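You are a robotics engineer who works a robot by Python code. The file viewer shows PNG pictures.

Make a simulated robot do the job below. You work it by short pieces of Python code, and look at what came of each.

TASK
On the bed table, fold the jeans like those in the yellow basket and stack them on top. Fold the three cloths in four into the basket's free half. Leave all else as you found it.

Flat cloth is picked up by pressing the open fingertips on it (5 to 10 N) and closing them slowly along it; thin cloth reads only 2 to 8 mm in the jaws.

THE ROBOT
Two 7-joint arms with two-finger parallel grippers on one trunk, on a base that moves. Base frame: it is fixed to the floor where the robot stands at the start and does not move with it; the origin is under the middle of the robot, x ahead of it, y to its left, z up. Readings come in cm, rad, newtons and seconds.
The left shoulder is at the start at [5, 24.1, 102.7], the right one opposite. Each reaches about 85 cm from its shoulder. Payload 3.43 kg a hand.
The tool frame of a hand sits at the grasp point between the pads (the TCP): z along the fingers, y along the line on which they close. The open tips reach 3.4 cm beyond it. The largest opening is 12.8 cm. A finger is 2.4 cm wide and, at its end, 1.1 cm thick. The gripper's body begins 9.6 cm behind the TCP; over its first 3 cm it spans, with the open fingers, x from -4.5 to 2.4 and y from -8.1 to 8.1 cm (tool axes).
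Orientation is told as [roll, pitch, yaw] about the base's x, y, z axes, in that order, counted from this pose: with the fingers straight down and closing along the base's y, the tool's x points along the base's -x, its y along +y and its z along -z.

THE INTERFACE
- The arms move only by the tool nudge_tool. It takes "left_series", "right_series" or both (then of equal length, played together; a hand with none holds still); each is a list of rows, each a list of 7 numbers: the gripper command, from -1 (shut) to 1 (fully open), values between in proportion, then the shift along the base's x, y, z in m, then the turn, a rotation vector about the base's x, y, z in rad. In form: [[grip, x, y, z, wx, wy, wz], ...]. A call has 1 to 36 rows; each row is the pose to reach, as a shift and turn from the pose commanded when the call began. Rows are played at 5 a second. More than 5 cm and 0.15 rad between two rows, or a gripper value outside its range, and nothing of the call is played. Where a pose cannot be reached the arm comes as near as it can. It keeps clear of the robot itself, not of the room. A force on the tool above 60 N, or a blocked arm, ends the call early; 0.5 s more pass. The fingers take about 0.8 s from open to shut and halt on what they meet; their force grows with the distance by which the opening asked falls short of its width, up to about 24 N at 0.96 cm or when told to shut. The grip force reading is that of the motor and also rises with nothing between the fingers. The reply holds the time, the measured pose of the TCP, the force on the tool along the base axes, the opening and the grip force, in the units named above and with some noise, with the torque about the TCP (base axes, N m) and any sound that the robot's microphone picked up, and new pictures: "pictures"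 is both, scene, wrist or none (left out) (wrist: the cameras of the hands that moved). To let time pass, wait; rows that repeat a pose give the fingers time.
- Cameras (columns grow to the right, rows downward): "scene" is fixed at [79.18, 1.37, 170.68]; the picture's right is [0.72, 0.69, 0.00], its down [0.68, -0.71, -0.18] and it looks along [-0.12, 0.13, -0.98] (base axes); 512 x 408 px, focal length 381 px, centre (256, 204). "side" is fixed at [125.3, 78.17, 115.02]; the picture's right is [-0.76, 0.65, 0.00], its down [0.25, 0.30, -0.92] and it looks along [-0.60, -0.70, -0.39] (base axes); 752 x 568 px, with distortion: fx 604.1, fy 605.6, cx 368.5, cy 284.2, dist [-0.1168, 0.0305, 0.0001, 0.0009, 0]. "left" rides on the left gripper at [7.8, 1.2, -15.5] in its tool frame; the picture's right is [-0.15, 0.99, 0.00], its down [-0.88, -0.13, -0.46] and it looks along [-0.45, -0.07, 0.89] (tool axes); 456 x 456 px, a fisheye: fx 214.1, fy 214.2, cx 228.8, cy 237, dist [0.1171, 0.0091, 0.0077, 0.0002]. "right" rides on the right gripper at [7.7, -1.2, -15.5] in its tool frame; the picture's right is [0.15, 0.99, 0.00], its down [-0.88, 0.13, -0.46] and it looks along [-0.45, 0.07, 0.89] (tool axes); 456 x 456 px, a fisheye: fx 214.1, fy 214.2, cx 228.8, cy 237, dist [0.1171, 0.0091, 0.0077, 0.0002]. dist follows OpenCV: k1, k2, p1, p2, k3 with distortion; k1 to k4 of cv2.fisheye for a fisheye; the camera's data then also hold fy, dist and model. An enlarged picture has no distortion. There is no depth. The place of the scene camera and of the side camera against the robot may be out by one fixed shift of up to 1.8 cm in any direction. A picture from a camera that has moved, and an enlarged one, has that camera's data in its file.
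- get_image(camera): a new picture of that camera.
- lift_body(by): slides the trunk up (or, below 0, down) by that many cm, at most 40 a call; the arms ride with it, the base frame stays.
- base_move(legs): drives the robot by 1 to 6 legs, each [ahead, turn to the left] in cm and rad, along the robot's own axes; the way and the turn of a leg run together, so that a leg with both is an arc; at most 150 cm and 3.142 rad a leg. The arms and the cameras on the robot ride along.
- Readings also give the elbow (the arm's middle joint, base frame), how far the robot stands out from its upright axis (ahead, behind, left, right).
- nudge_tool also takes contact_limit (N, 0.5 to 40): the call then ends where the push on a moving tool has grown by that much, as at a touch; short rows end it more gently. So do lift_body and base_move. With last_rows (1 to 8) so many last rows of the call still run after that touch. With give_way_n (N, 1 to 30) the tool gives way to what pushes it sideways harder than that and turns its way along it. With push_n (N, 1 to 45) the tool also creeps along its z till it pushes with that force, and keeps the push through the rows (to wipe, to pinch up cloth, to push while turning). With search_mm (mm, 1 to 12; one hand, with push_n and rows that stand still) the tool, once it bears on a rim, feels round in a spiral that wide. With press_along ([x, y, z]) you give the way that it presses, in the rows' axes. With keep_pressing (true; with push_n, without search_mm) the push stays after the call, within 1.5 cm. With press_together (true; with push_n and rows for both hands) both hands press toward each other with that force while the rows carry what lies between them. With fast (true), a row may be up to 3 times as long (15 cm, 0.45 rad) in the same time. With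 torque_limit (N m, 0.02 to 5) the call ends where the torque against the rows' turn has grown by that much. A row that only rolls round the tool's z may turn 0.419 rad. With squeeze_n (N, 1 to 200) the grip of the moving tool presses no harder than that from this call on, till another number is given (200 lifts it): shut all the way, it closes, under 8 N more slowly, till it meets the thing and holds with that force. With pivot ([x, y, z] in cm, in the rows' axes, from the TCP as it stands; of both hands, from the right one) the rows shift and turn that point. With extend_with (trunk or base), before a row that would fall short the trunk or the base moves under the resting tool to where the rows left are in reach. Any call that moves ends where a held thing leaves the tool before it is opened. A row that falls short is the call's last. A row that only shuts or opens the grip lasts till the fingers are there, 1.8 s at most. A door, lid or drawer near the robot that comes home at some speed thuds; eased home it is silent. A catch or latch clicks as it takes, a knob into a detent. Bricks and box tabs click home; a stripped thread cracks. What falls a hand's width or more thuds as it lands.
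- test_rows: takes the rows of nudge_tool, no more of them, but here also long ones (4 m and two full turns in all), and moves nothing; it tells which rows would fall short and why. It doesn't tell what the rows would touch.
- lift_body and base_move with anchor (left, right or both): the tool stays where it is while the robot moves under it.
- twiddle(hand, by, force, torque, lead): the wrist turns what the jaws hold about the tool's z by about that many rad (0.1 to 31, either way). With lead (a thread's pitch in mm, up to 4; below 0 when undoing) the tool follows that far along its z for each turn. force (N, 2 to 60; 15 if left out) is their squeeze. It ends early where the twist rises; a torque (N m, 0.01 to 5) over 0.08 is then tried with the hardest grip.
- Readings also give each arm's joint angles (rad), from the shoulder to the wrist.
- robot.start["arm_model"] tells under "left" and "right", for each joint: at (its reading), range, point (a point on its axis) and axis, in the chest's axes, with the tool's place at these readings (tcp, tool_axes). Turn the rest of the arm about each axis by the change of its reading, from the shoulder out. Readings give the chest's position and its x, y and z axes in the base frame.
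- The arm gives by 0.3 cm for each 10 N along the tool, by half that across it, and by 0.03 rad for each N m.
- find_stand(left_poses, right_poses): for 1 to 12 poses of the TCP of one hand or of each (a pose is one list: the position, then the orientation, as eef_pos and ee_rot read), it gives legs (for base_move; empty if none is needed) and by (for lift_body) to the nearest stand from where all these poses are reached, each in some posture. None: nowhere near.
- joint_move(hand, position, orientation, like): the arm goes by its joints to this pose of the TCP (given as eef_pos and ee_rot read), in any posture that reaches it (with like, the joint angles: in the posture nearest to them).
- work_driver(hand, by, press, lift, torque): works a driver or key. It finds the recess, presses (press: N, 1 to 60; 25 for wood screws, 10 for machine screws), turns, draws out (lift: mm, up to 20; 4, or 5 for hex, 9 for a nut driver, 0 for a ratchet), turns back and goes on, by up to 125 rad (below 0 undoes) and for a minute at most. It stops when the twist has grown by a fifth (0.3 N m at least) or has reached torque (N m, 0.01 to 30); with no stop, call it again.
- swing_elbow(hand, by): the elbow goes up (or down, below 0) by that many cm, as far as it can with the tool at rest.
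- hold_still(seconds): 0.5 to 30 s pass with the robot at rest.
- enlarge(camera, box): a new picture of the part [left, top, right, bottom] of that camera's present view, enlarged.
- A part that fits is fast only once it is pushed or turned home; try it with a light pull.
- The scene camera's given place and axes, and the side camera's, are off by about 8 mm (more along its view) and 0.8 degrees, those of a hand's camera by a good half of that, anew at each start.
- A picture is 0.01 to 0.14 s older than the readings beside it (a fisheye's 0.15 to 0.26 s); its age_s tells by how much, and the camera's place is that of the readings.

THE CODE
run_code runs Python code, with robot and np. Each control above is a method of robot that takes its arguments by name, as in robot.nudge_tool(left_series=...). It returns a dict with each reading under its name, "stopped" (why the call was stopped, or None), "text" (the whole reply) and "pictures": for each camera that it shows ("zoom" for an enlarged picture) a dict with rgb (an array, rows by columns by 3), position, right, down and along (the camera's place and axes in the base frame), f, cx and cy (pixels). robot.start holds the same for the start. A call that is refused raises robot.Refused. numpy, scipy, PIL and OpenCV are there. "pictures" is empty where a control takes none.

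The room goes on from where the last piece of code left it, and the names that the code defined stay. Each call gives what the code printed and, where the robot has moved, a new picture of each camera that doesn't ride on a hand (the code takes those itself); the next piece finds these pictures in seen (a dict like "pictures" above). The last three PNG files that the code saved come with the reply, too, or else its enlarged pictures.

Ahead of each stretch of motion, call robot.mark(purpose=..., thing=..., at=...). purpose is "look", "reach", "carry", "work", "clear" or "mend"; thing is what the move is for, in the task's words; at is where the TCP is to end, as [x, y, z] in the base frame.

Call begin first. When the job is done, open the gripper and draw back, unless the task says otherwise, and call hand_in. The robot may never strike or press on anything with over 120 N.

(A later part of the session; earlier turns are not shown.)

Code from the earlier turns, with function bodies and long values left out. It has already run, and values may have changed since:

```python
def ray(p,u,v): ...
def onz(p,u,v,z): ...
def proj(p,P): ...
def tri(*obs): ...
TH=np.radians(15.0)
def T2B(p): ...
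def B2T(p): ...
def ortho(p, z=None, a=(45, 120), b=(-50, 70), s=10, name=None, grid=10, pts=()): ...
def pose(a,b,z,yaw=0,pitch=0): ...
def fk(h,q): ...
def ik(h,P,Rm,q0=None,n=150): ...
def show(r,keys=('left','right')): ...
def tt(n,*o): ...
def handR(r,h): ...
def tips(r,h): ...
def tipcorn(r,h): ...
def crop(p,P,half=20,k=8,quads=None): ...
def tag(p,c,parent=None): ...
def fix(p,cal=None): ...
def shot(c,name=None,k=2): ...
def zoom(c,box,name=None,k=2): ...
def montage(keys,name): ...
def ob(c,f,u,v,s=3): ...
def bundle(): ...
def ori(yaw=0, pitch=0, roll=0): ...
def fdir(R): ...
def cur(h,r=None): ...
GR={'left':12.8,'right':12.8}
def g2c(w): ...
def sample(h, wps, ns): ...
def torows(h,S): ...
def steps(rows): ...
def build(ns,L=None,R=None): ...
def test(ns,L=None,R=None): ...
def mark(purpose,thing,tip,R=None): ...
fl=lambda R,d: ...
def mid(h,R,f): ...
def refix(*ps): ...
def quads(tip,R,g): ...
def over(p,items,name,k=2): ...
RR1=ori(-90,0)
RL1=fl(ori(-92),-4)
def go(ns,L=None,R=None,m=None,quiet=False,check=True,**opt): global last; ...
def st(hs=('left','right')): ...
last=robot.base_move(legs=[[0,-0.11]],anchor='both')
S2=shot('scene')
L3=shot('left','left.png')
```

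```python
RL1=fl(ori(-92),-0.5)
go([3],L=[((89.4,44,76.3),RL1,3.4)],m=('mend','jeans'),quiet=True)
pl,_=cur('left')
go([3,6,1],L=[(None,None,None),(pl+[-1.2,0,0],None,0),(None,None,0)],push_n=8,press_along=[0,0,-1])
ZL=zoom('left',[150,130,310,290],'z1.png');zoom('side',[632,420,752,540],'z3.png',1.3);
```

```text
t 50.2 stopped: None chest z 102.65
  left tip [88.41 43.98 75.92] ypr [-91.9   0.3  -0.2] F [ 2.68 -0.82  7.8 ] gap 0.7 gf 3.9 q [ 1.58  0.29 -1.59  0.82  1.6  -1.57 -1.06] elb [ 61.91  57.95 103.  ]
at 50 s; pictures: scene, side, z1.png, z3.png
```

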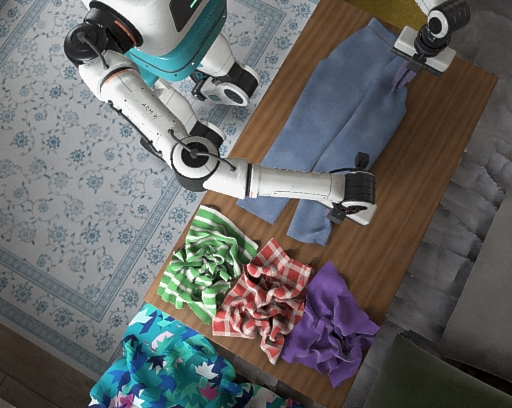

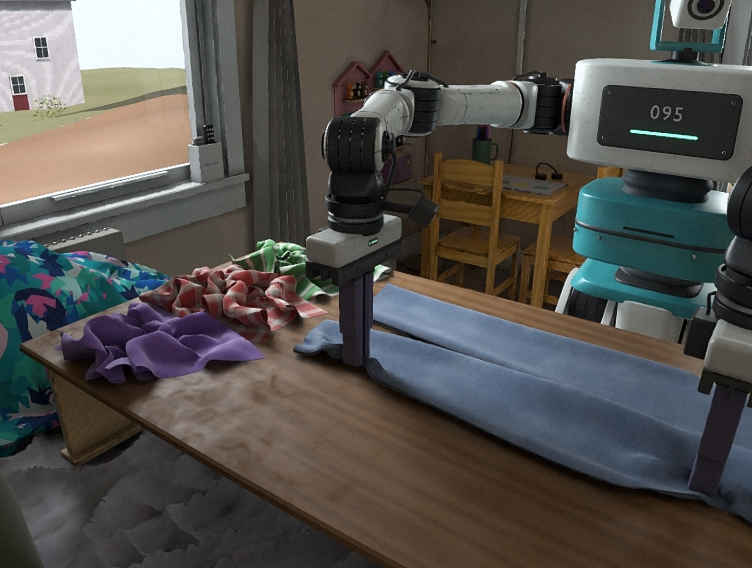

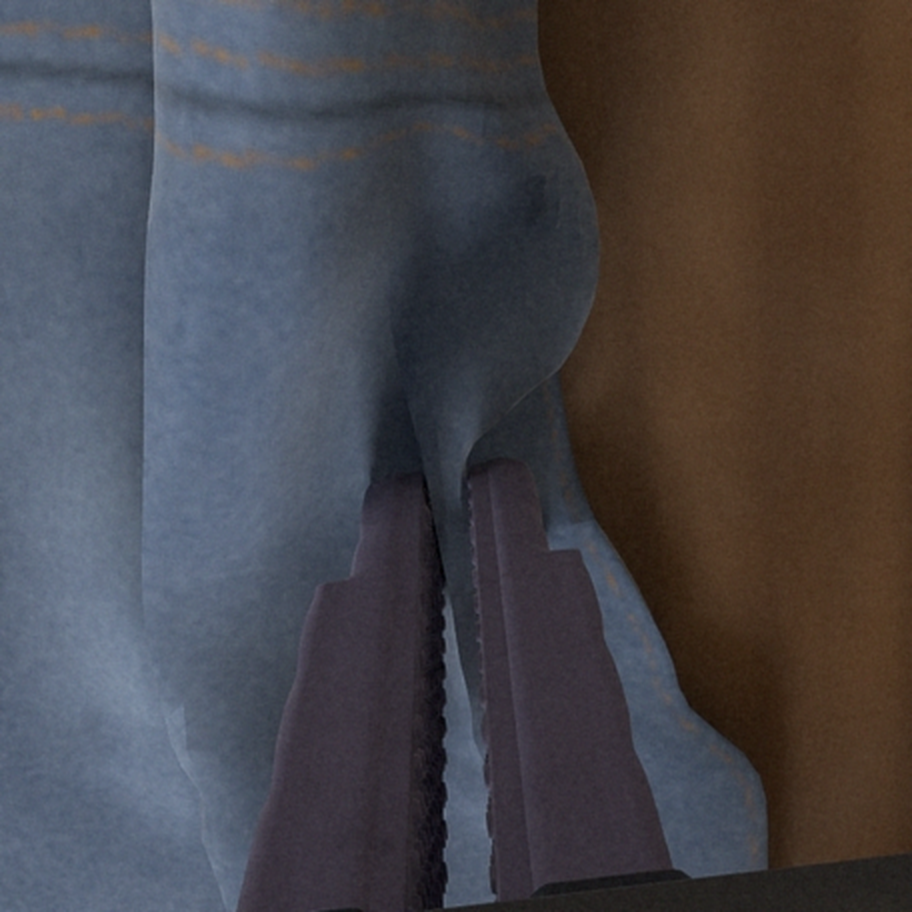

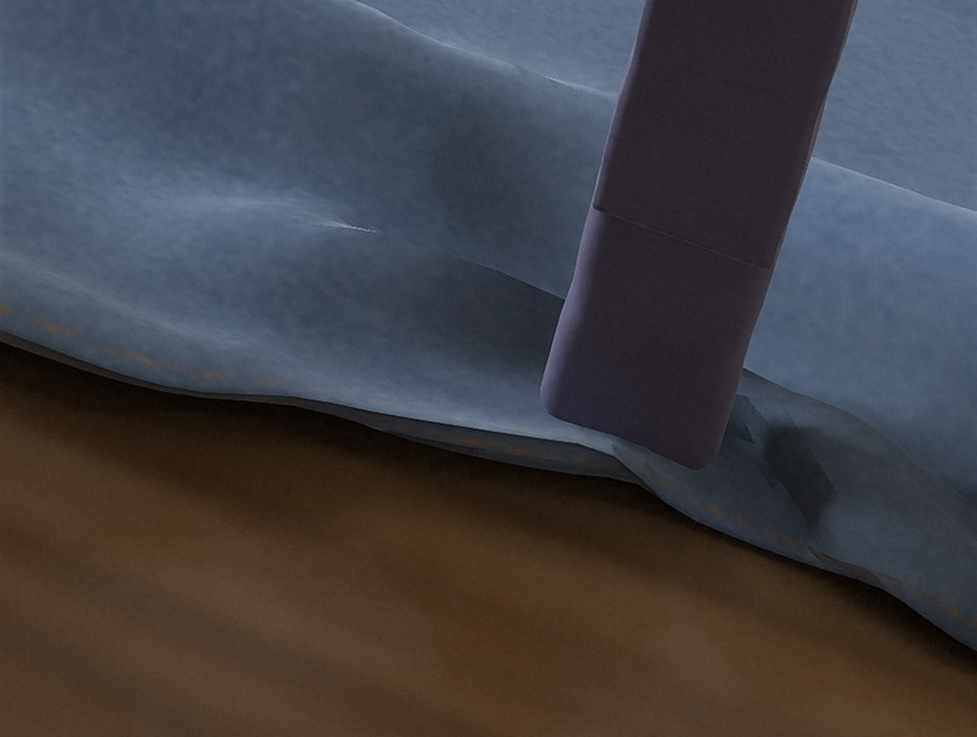

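```python
go([2,3,3,3],L=[((88.4,44,78),None,0),((88.3,44.3,83.5),fl(RL1,8),0),((86.8,44.6,87.6),fl(RL1,18),0),((83,44.8,88),fl(RL1,30),0)],
 R=[((88.1,3.3,78),None,0),((88.2,3.3,84),fl(RR1,8),0),((86.5,3.3,88.5),fl(RR1,18),0),((82.5,3.3,89),fl(RR1,30),0)],m=('work','jeans'))
L3=shot('left','left.png');R3=shot('right','right.png');S2=shot('scene');ortho(S2,z=80,name='o.png',a=(55,105),b=(-20,65),s=14,grid=5)
```

```text
t 52.9 stopped: None chest z 102.62
  left tip [82.83 44.83 87.41] ypr [-91.7  -1.   28.9] F [ 0.94 -0.36 -0.7 ] gap 0.38 gf 23.9 q [ 1.78  0.76 -1.56  1.86  1.3  -1.46 -0.47] elb [ 55.24  70.92 107.5 ]
  right tip [82.6   3.3  88.86] ypr [-90.1  -0.1  29.7] F [-0.96  1.81  0.2 ] gap 0.41 gf 19.7 q [ 1.9   0.89 -1.68  1.85 -1.75  1.35 -0.59] elb [ 50.17 -19.86 109.2 ]
at 54 s; pictures: scene, side, left.png, right.png, o.png
```

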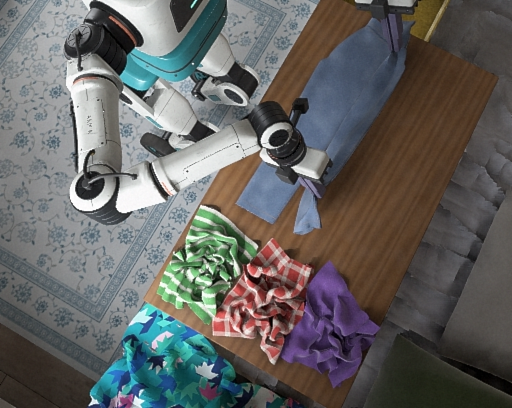

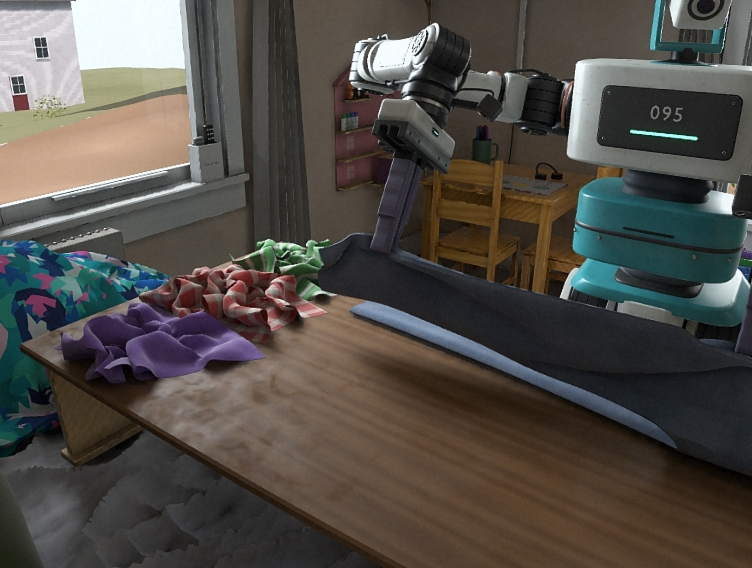

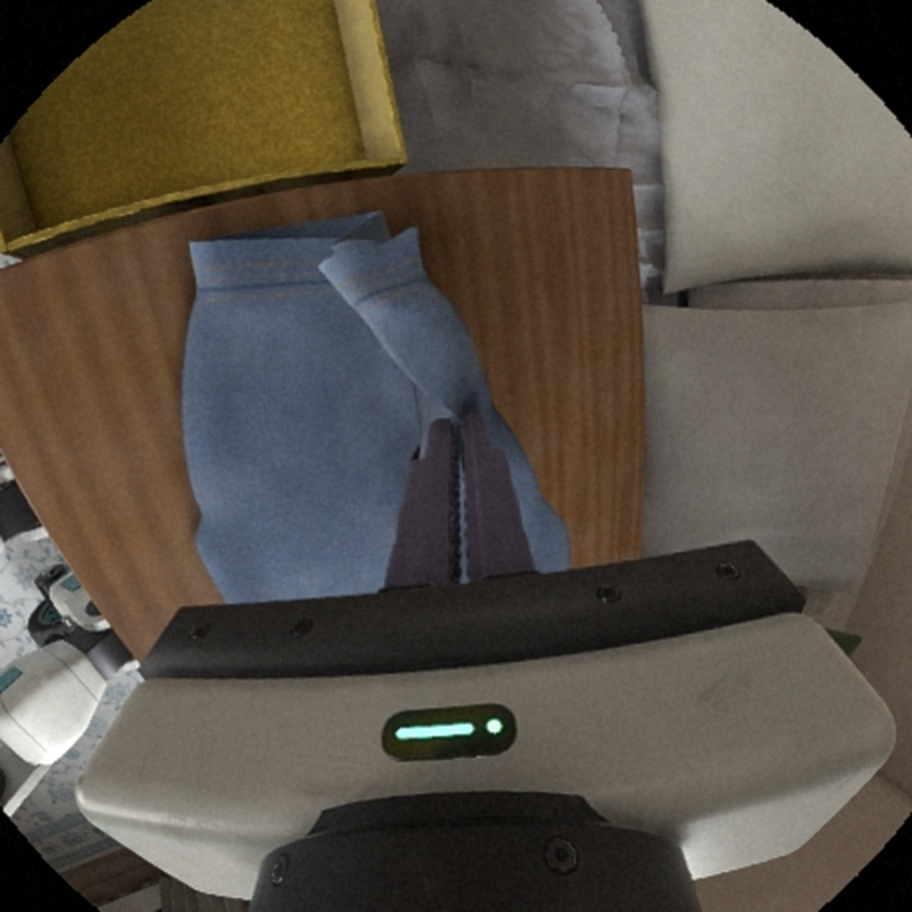

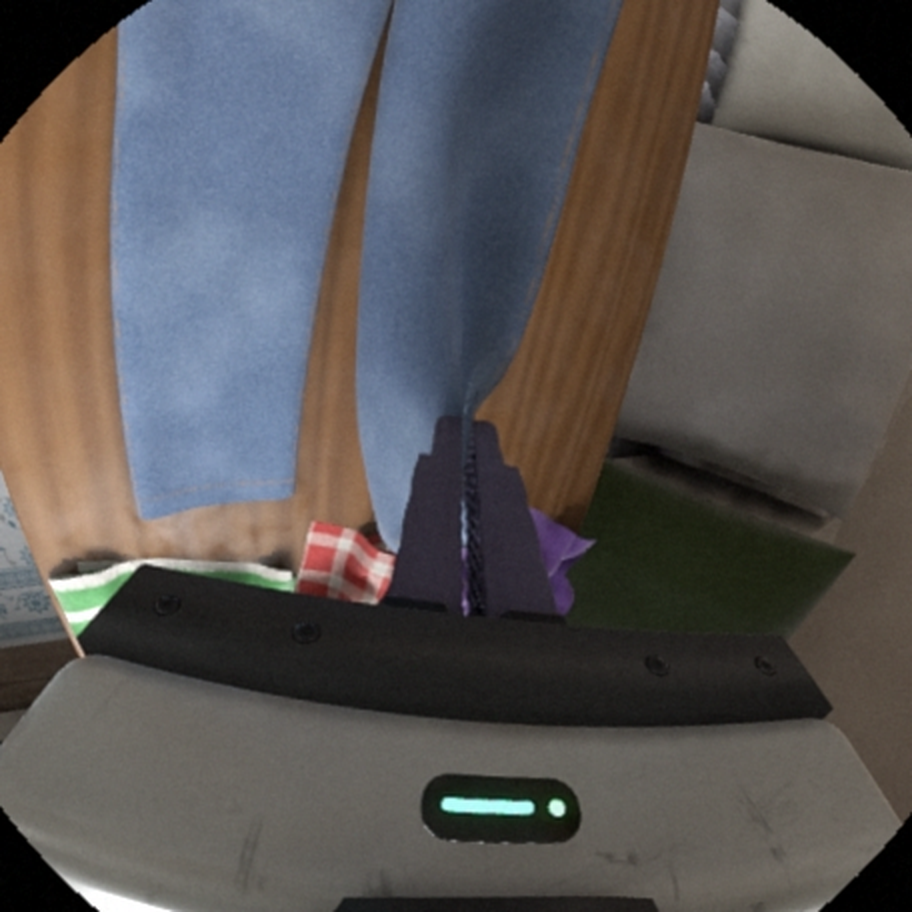

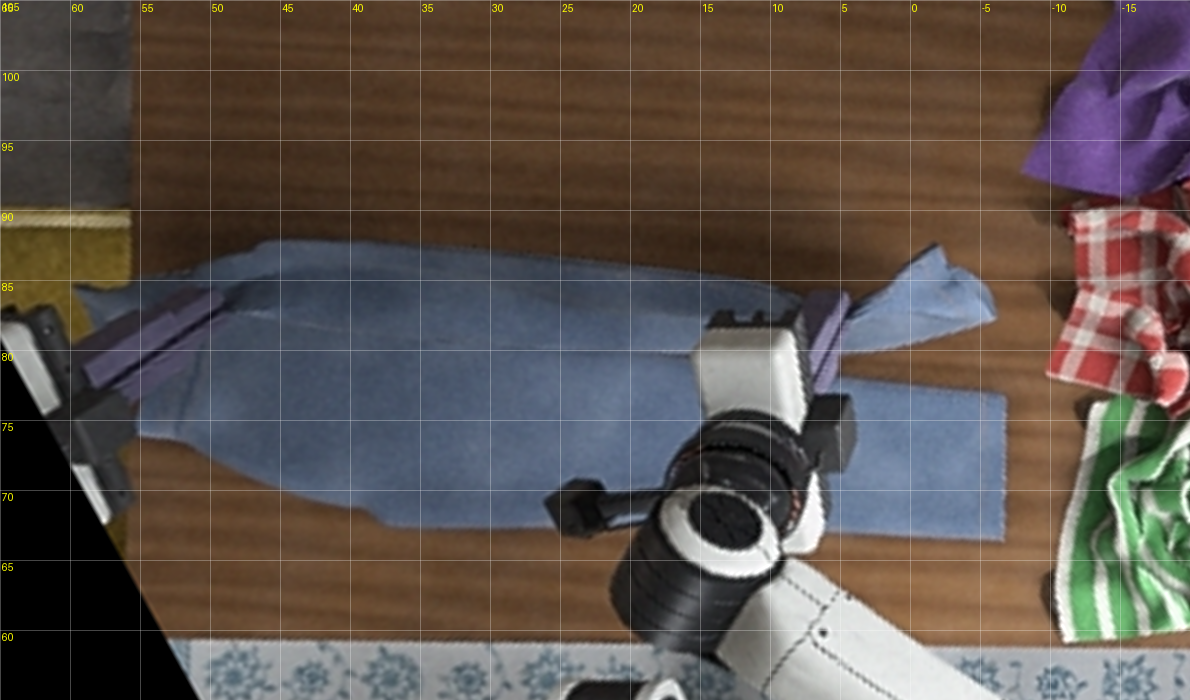

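```python
D2=shot('side');ZD=zoom('side',[290,210,560,414],'z1.png',1.6);ZS=zoom('scene',[260,150,360,250],'z2.png',2)
def curve_tri(p1,pts1,p2,poly2):
    # for each pixel in p1 find the depth at which it projects on the polyline in p2
    poly=np.array(poly2,float);dense=np.vstack([np.linspace(poly[i],poly[i+1],60) for i in range(len(poly)-1)])
    for u,v in pts1:
        o,d=ray(p1,u,v);ts=np.linspace(3,150,3000);P=o+ts[:,None]*d;P=P[(P[:,2]>74)&(P[:,2]<100)]
        uv=proj(p2,P);D=np.linalg.norm(uv[:,None]-dense[None],axis=2).min(1);i=D.argmin();print(B2T(P[i]),round(D[i],1))
curve_tri(R3,[(388/2,2),(372/2,130/2),(357/2,330/2),(365/2,470/2),(385/2,545/2)],D2,[(328,291),(360,300),(400,312),(450,328),(500,347),(560,374),(620,408),(676,446)])
print();curve_tri(R3,[(618/2,2),(575/2,160/2),(530/2,320/2)],D2,[(395,253),(450,272),(500,305),(560,355),(620,372),(700,374)])
```

```text
[80.05 24.71 78.49] 0.1
[79.83 17.52 79.37] 0.3
[79.86  6.68 80.04] 0.2
[80.72 -2.16 80.64] 0.2
[81.92 -7.44 82.1 ] 11.1

[88.24 24.93 86.97] 0.2
[85.43 16.1  89.14] 0.3
[84.18  9.21 89.74] 0.5
at 56 s; pictures: z1.png, z2.png
```

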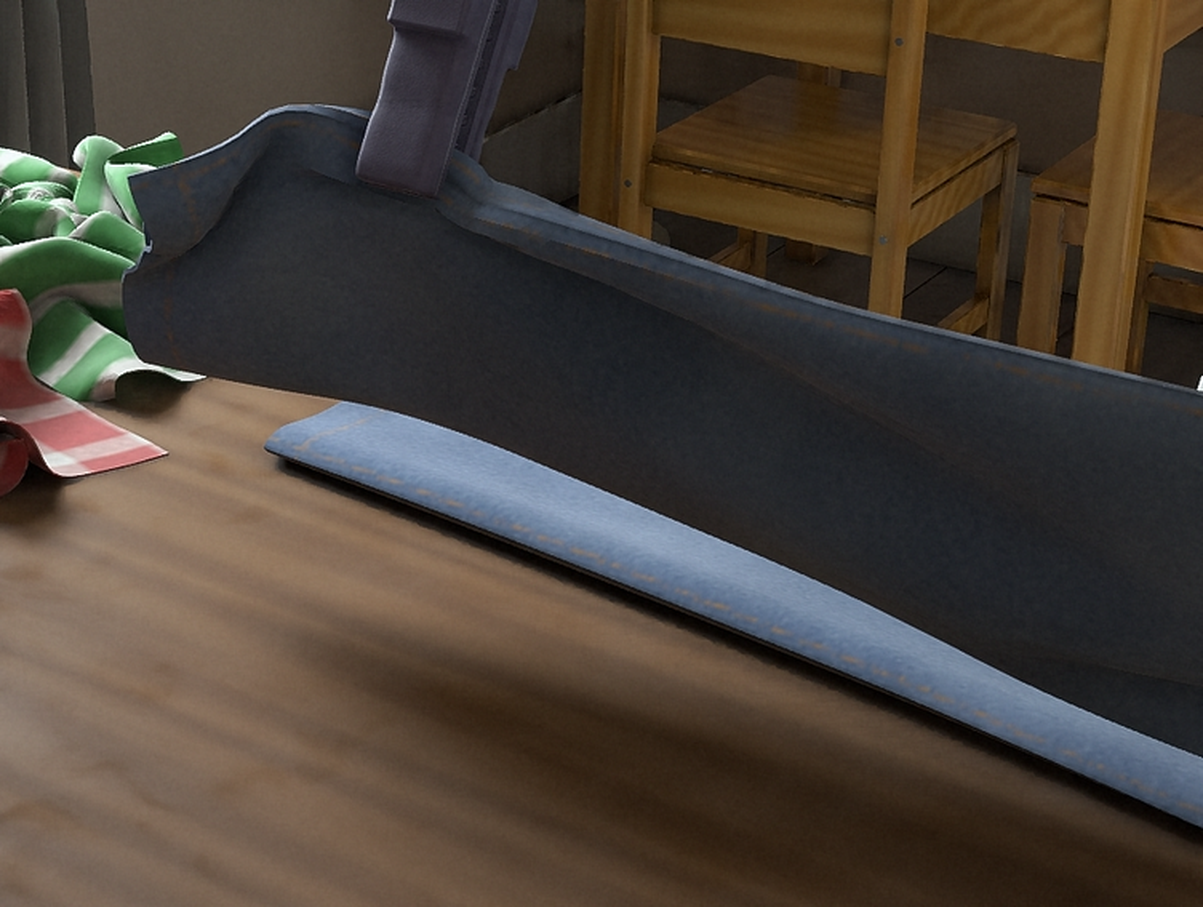

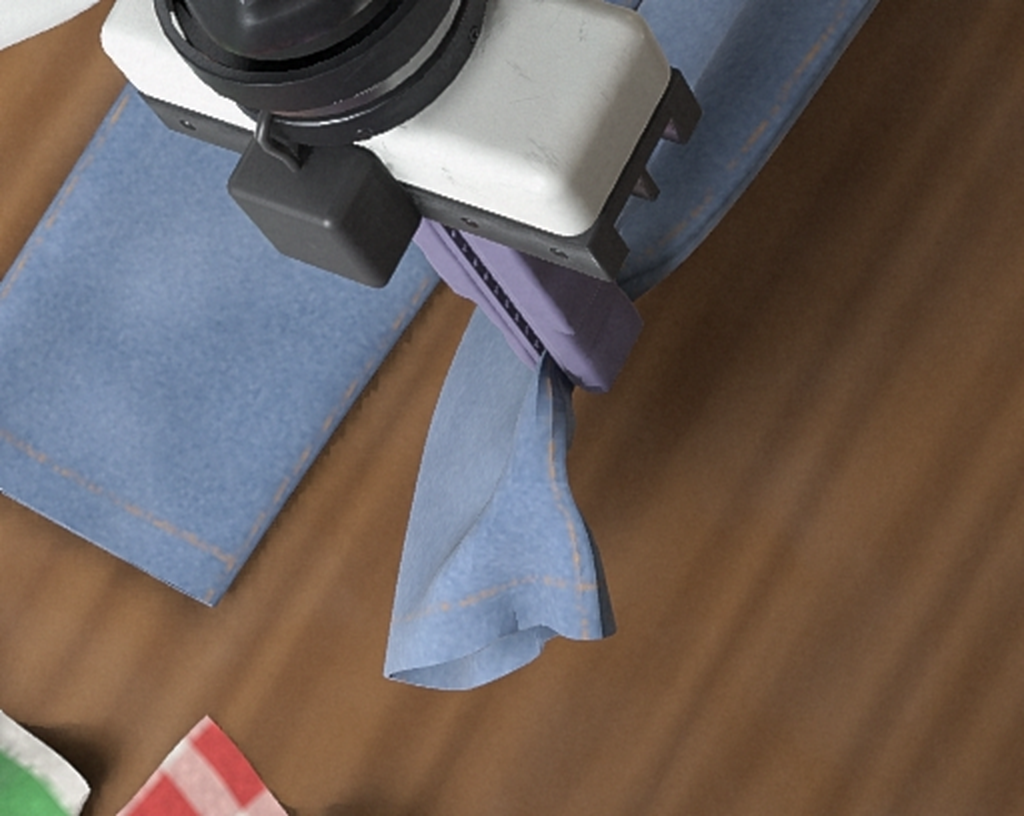

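```python
go([4,3,3],L=[((82,45,87.3),fl(RL1,52),0),((79.5,45,85.8),fl(RL1,58),0),((76.8,45,83.3),fl(RL1,58),0)],
 R=[((83.5,2.7,86.5),fl(RR1,55),0),((80.5,2.7,84),fl(RR1,62),0),((75.5,2.7,82.5),fl(RR1,60),0)],m=('work','jeans'))
L3=shot('left','left.png');R3=shot('right','right.png');S2=shot('scene');ortho(S2,z=78,name='o.png',a=(55,105),b=(-20,65),s=14,grid=5)
```

```text
Traceback (most recent call last):
  File "code32", line 1, in <module>
    go([4,3,3],L=[((82,45,87.3),fl(RL1,52),0),((79.5,45,85.8),fl(RL1,58),0),((76.8,45,83.3),fl(RL1,58),0)],
    ~~^^^^^^^^^^^^^^^^^^^^^^^^^^^^^^^^^^^^^^^^^^^^^^^^^^^^^^^^^^^^^^^^^^^^^^^^^^^^^^^^^^^^^^^^^^^^^^^^^^^^^
  File "code27", line 6, in go
    if 'every row is in reach' not in t: raise RuntimeError(t)
                                         ^^^^^^^^^^^^^^^^^^^^^
RuntimeError: right hand would fall short: row 9, 10 (row 9: joint 5 at its end (1 is at the shoulder); short by 1.0 cm and 0.0 rad; the last pose is in reach with the trunk moved by 5.0 cm; with extend_with the robot looks for a place from which the rows are in reach)
at 56 s; pictures: scene, side
```

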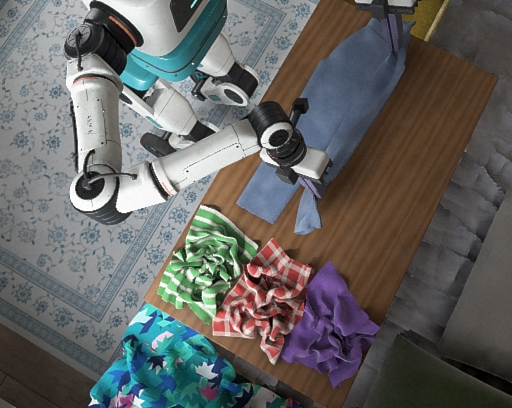

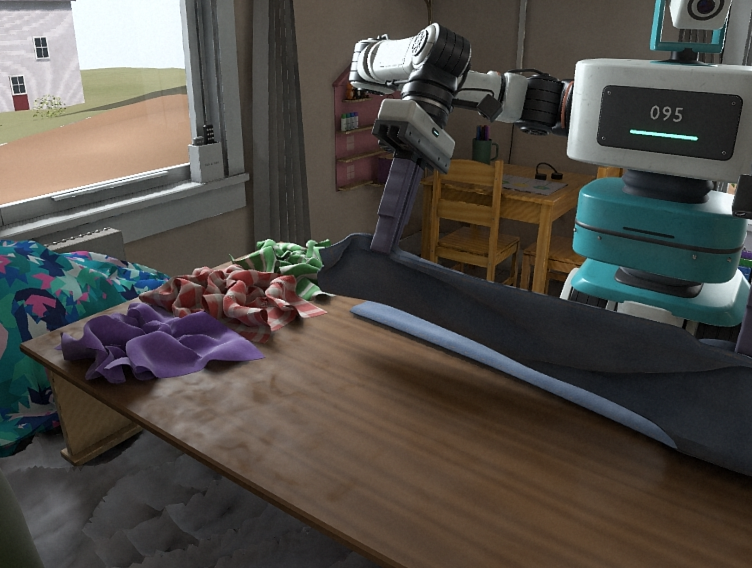

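```python
Lw=[((82,45,87.3),fl(RL1,52),0),((79.5,45,85.8),fl(RL1,58),0),((76.8,45,83.3),fl(RL1,56),0),((73.3,45,79.3),fl(RL1,50),0)]
for t in [(55,60,52,40),(55,58,48,35),(52,55,45,30)]:
    Rw=[((83.5,2.7,86.5),fl(RR1,t[0]),0),((80.5,2.7,84),fl(RR1,t[1]),0),((75.5,2.7,82.5),fl(RR1,t[2]),0),((68.5,2.7,79),fl(RR1,t[3]),0)]
    print(t);test([4,3,3,4],L=Lw,R=Rw)
```

```text
(55, 60, 52, 40)
{'left_series': (np.float64(1.29), 0.098), 'right_series': (np.float64(1.89), 0.11)}
right hand would fall short: row 12, 13, 14 (row 12: joint 4 at its end (1 is at the shoulder); short by 1.0 cm and 0.017 rad; the last pose is in reach with the trunk moved by 10.0 cm; with extend_with the robot looks for a place from which the rows are in reach)
(55, 58, 48, 35)
{'left_series': (np.float64(1.29), 0.098), 'right_series': (np.float64(1.88), 0.11)}
right hand would fall short: row 14 (row 14: joint 4 at its end (1 is at the shoulder); short by 0.8 cm and 0.017 rad; the last pose is in reach with the trunk moved by -5.0 cm; with extend_with the robot looks for a place from which the rows are in reach)
(52, 55, 45, 30)
{'left_series': (np.float64(1.29), 0.098), 'right_series': (np.float64(1.84), 0.097)}
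every row is in reach
at 56 s; pictures: scene, side
```

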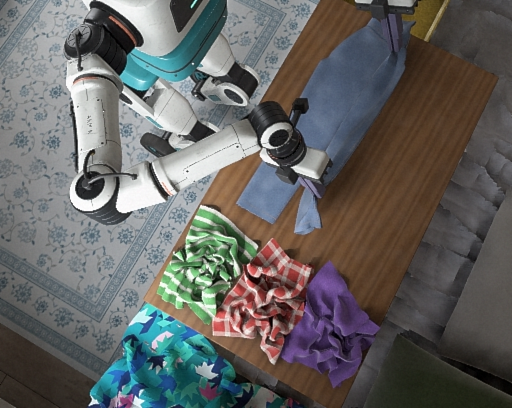

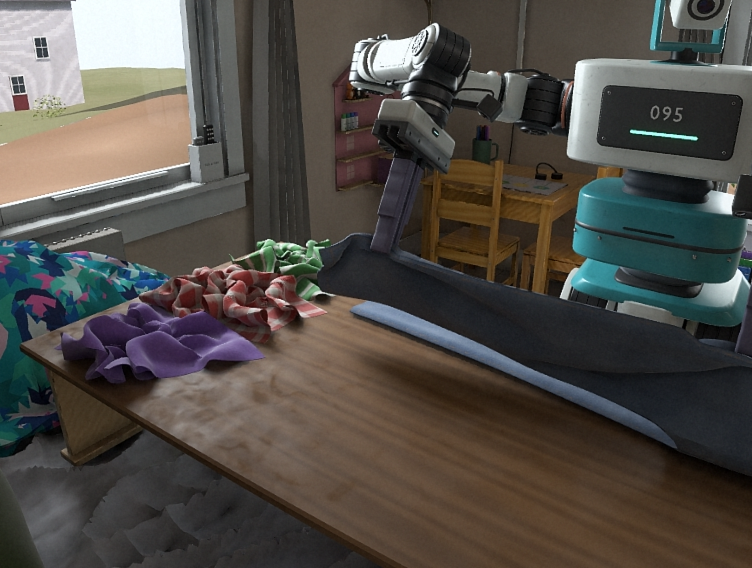

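```python
go([4,3,3],L=Lw[:3],R=[((83.5,2.7,86.5),fl(RR1,54),0),((80.5,2.7,84),fl(RR1,57),0),((75.5,2.7,82.5),fl(RR1,46),0)],m=('work','jeans'))
L3=shot('left','left.png');R3=shot('right','right.png');S2=shot('scene');ortho(S2,z=78,name='o.png',a=(55,105),b=(-20,65),s=14,grid=5)
```

```text
t 59.0 stopped: None chest z 102.57
  left tip [76.76 44.98 83.29] ypr [-91.   -1.9  56. ] F [ 0.39 -0.1   1.2 ] gap 0.38 gf 24.1 q [ 1.58  0.92 -1.77  2.46  0.45 -1.5   0.06] elb [ 52.29  74.61 102.3 ]
  right tip [75.41  2.74 82.47] ypr [-89.8   0.1  46.4] F [-1.06  1.84  0.8 ] gap 0.38 gf 18.9 q [ 1.75  1.16 -1.83  2.42 -2.4   1.24 -0.16] elb [ 43.9 -24.7 104.6]
at 59 s; pictures: scene, side, left.png, right.png, o.png
```

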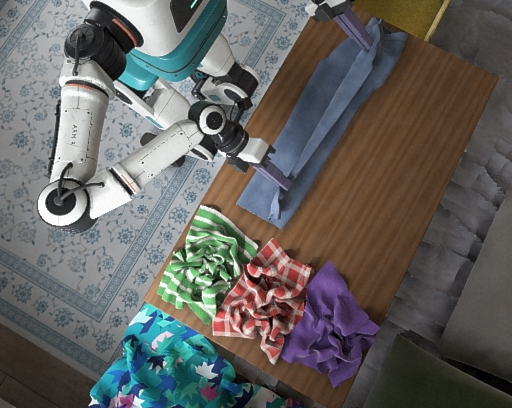

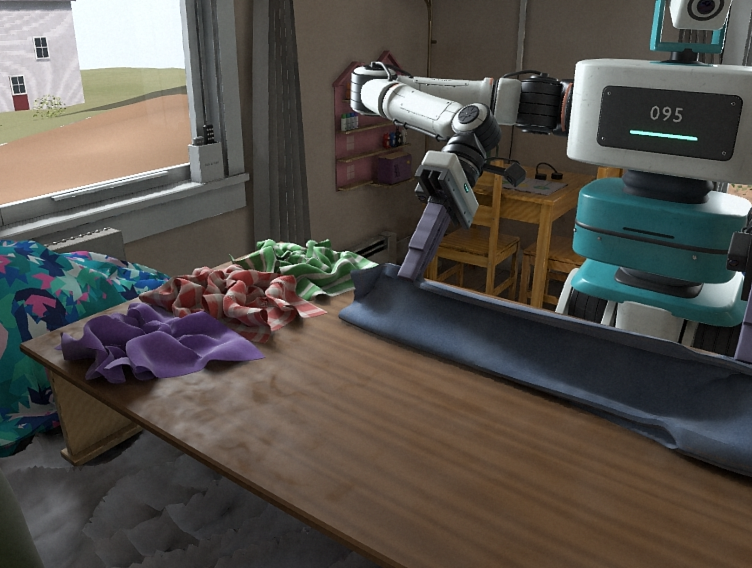

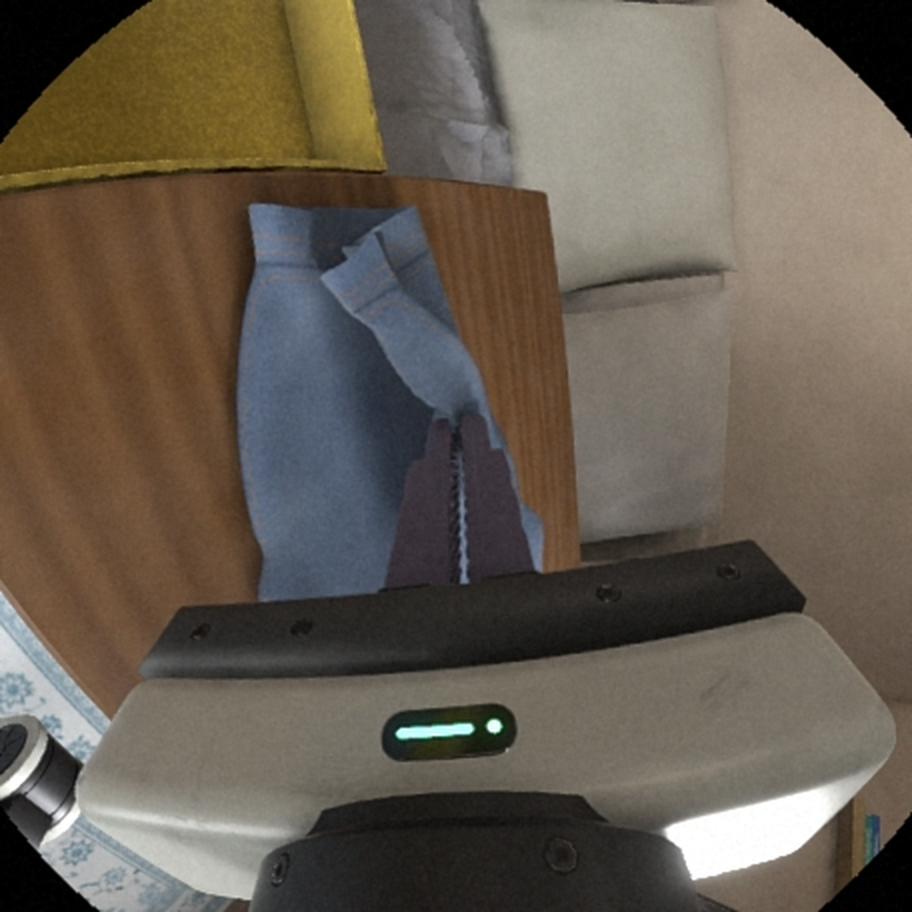

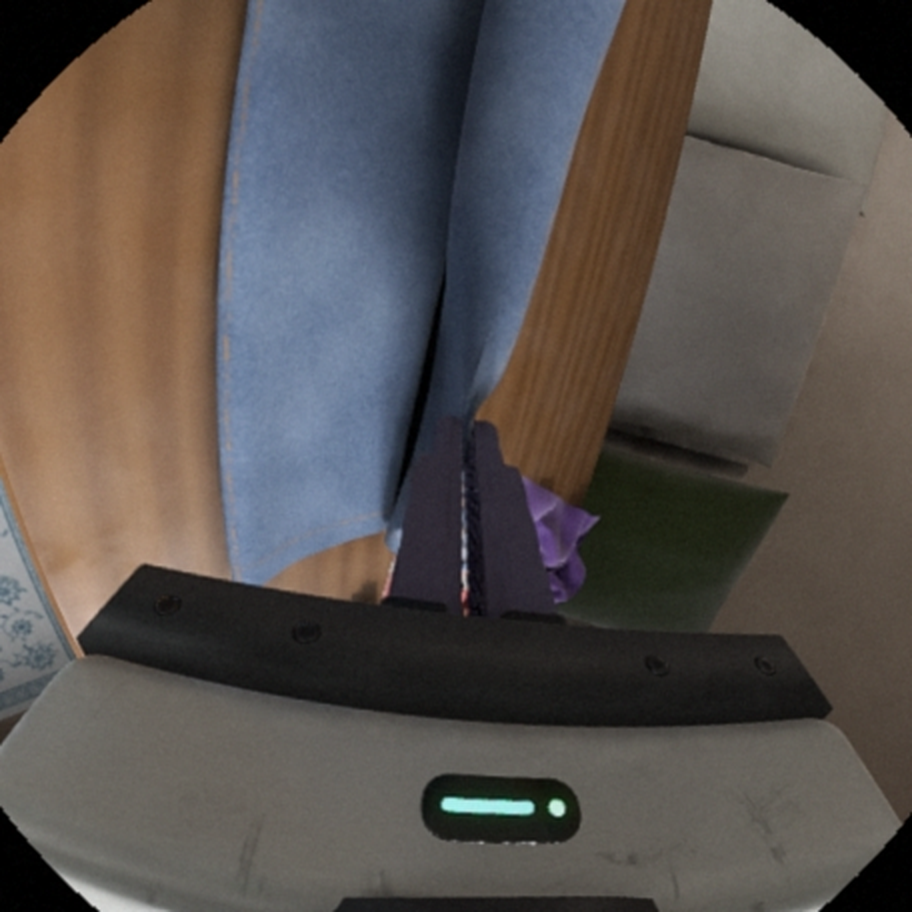

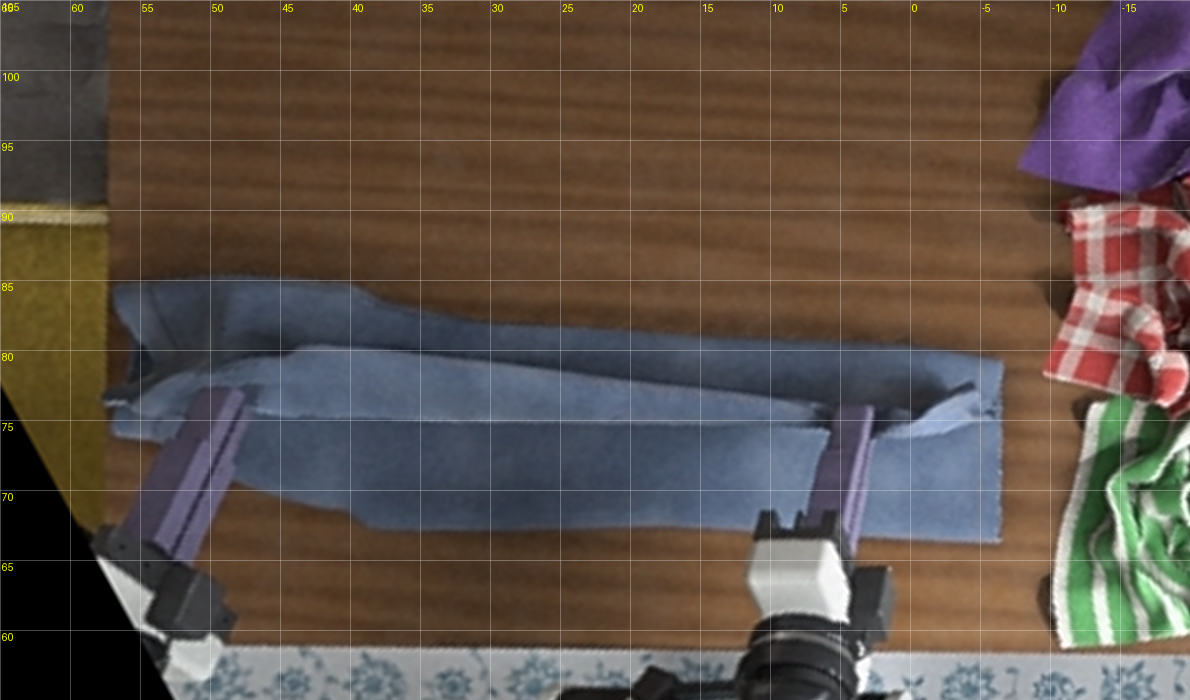

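```python
go([5],L=[((73.0,45,78.8),fl(RL1,52),0)],R=[((68.3,2.9,78.6),fl(RR1,29),0)],m=('work','jeans'))
L3=shot('left','left.png');R3=shot('right','right.png');S2=shot('scene');ortho(S2,z=77,name='o.png',a=(55,105),b=(-20,65),s=14,grid=5)
```

```text
t 60.7 stopped: None chest z 102.7
  left tip [73.19 44.93 78.74] ypr [-91.2  -1.6  51.3] F [ 0.76 -1.03  0.6 ] gap 0.38 gf 24.2 q [ 1.51  0.92 -1.84  2.51  0.39 -1.53  0.13] elb [ 52.27  74.51 100.9 ]
  right tip [68.31  2.93 78.63] ypr [-90.3  -0.   28.8] F [-2.54  0.58  0.5 ] gap 0.38 gf 18.9 q [ 1.77  1.16 -1.8   2.44 -2.05  1.34 -0.24] elb [ 43.9 -24.7 105. ]
at 61 s; pictures: scene, side, left.png, right.png, o.png
```

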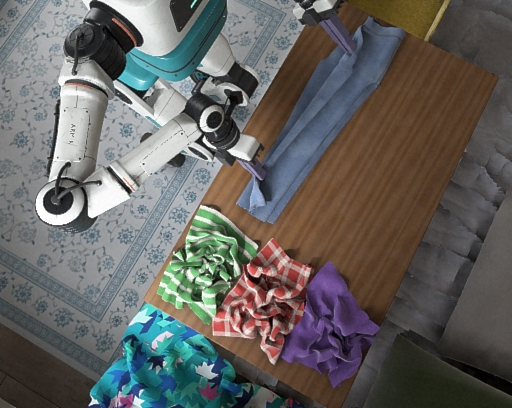

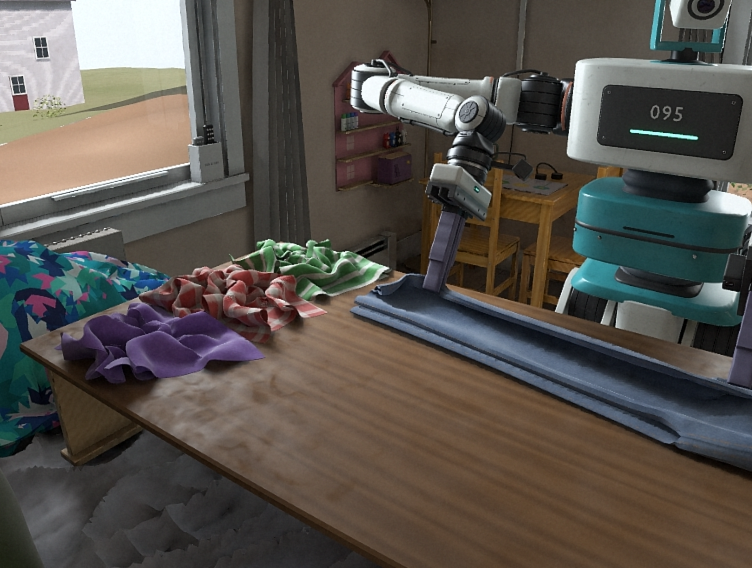

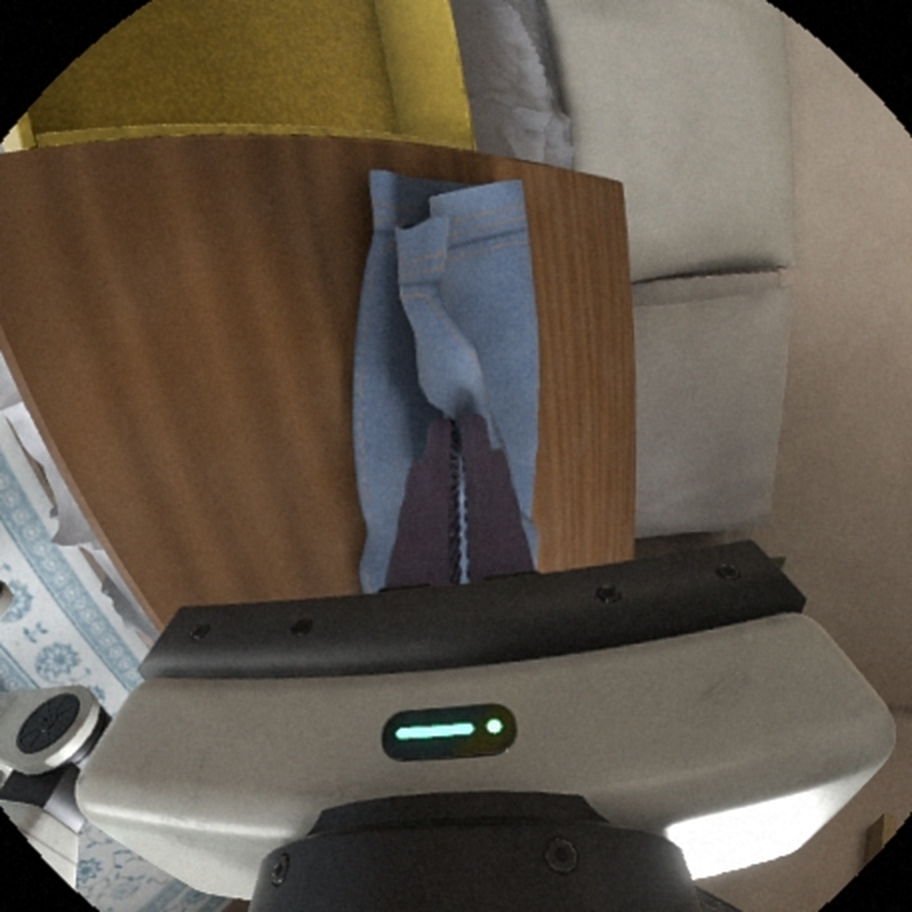

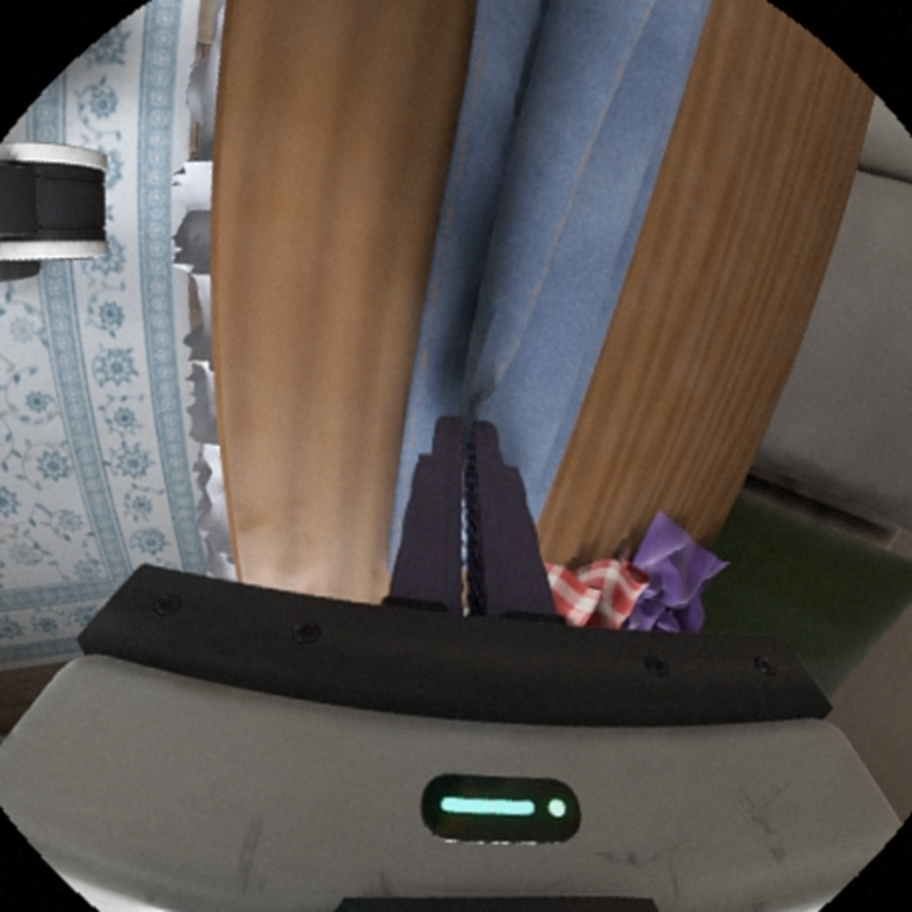

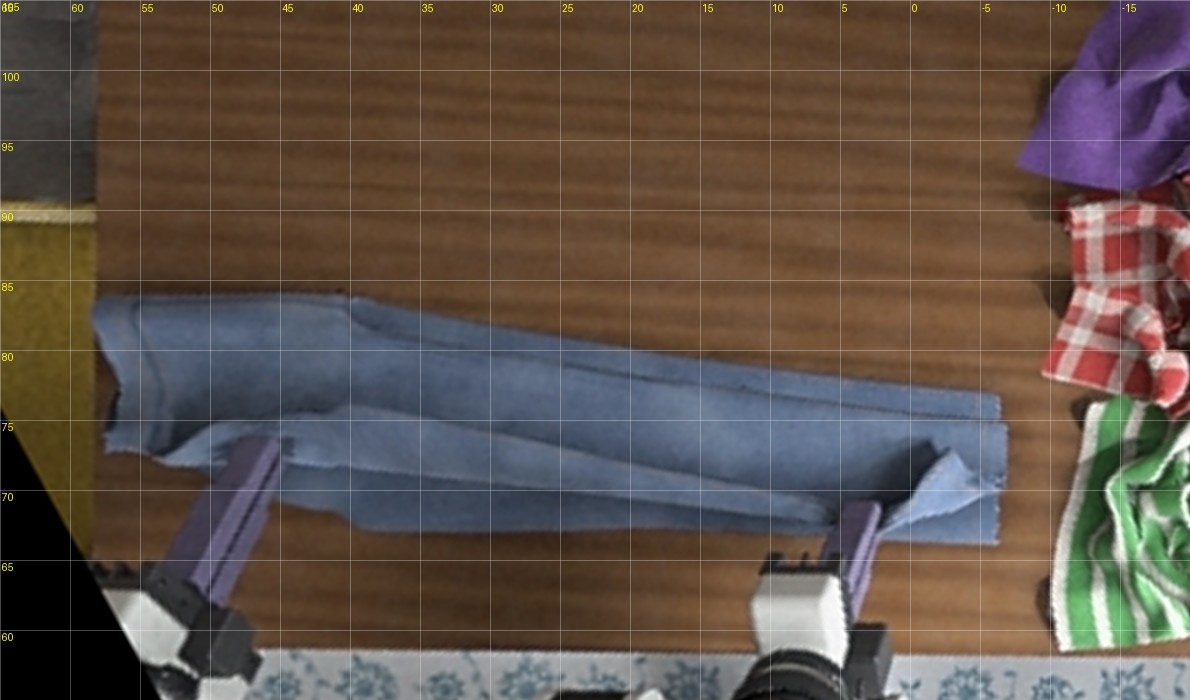

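```python
go([3],L=[((73.8,45,78.2),fl(RL1,50),0)],R=[((69.8,2.9,77.6),fl(RR1,32),0)],quiet=True)
go([3,3,3],L=[((73.8,45,79),fl(RL1,42),3),((72.5,45,82.5),fl(RL1,30),3),((75,43,85),fl(RL1,10),2)],R=[((69.6,2.9,78.2),fl(RR1,28),3),((68.5,2.9,81.5),fl(RR1,18),3),((71,2,84),fl(RR1,5),2)],m=('clear','jeans'))
L3=shot('left','left.png');R3=shot('right','right.png');S2=shot('scene');ortho(S2,z=77,name='o.png',a=(55,105),b=(-20,65),s=14,grid=5)
```

```text
t 64.3 stopped: None chest z 102.65
  left tip [74.93 43.05 84.97] ypr [-91.9  -0.5   9.5] F [ 0.06 -0.95  1.4 ] gap 1.97 gf 0.2 q [ 1.78  0.69 -1.56  1.81  1.61 -1.61 -0.47] elb [ 56.35  69.28 108.  ]
  right tip [71.04  1.98 83.94] ypr [-90.   -0.1   4.8] F [0.25 1.69 0.3 ] gap 1.97 gf 0.1 q [ 1.9   0.93 -1.72  1.88 -1.42  1.57 -0.65] elb [ 49.21 -20.74 108.8 ]
at 64 s; pictures: scene, side, left.png, right.png, o.png
```

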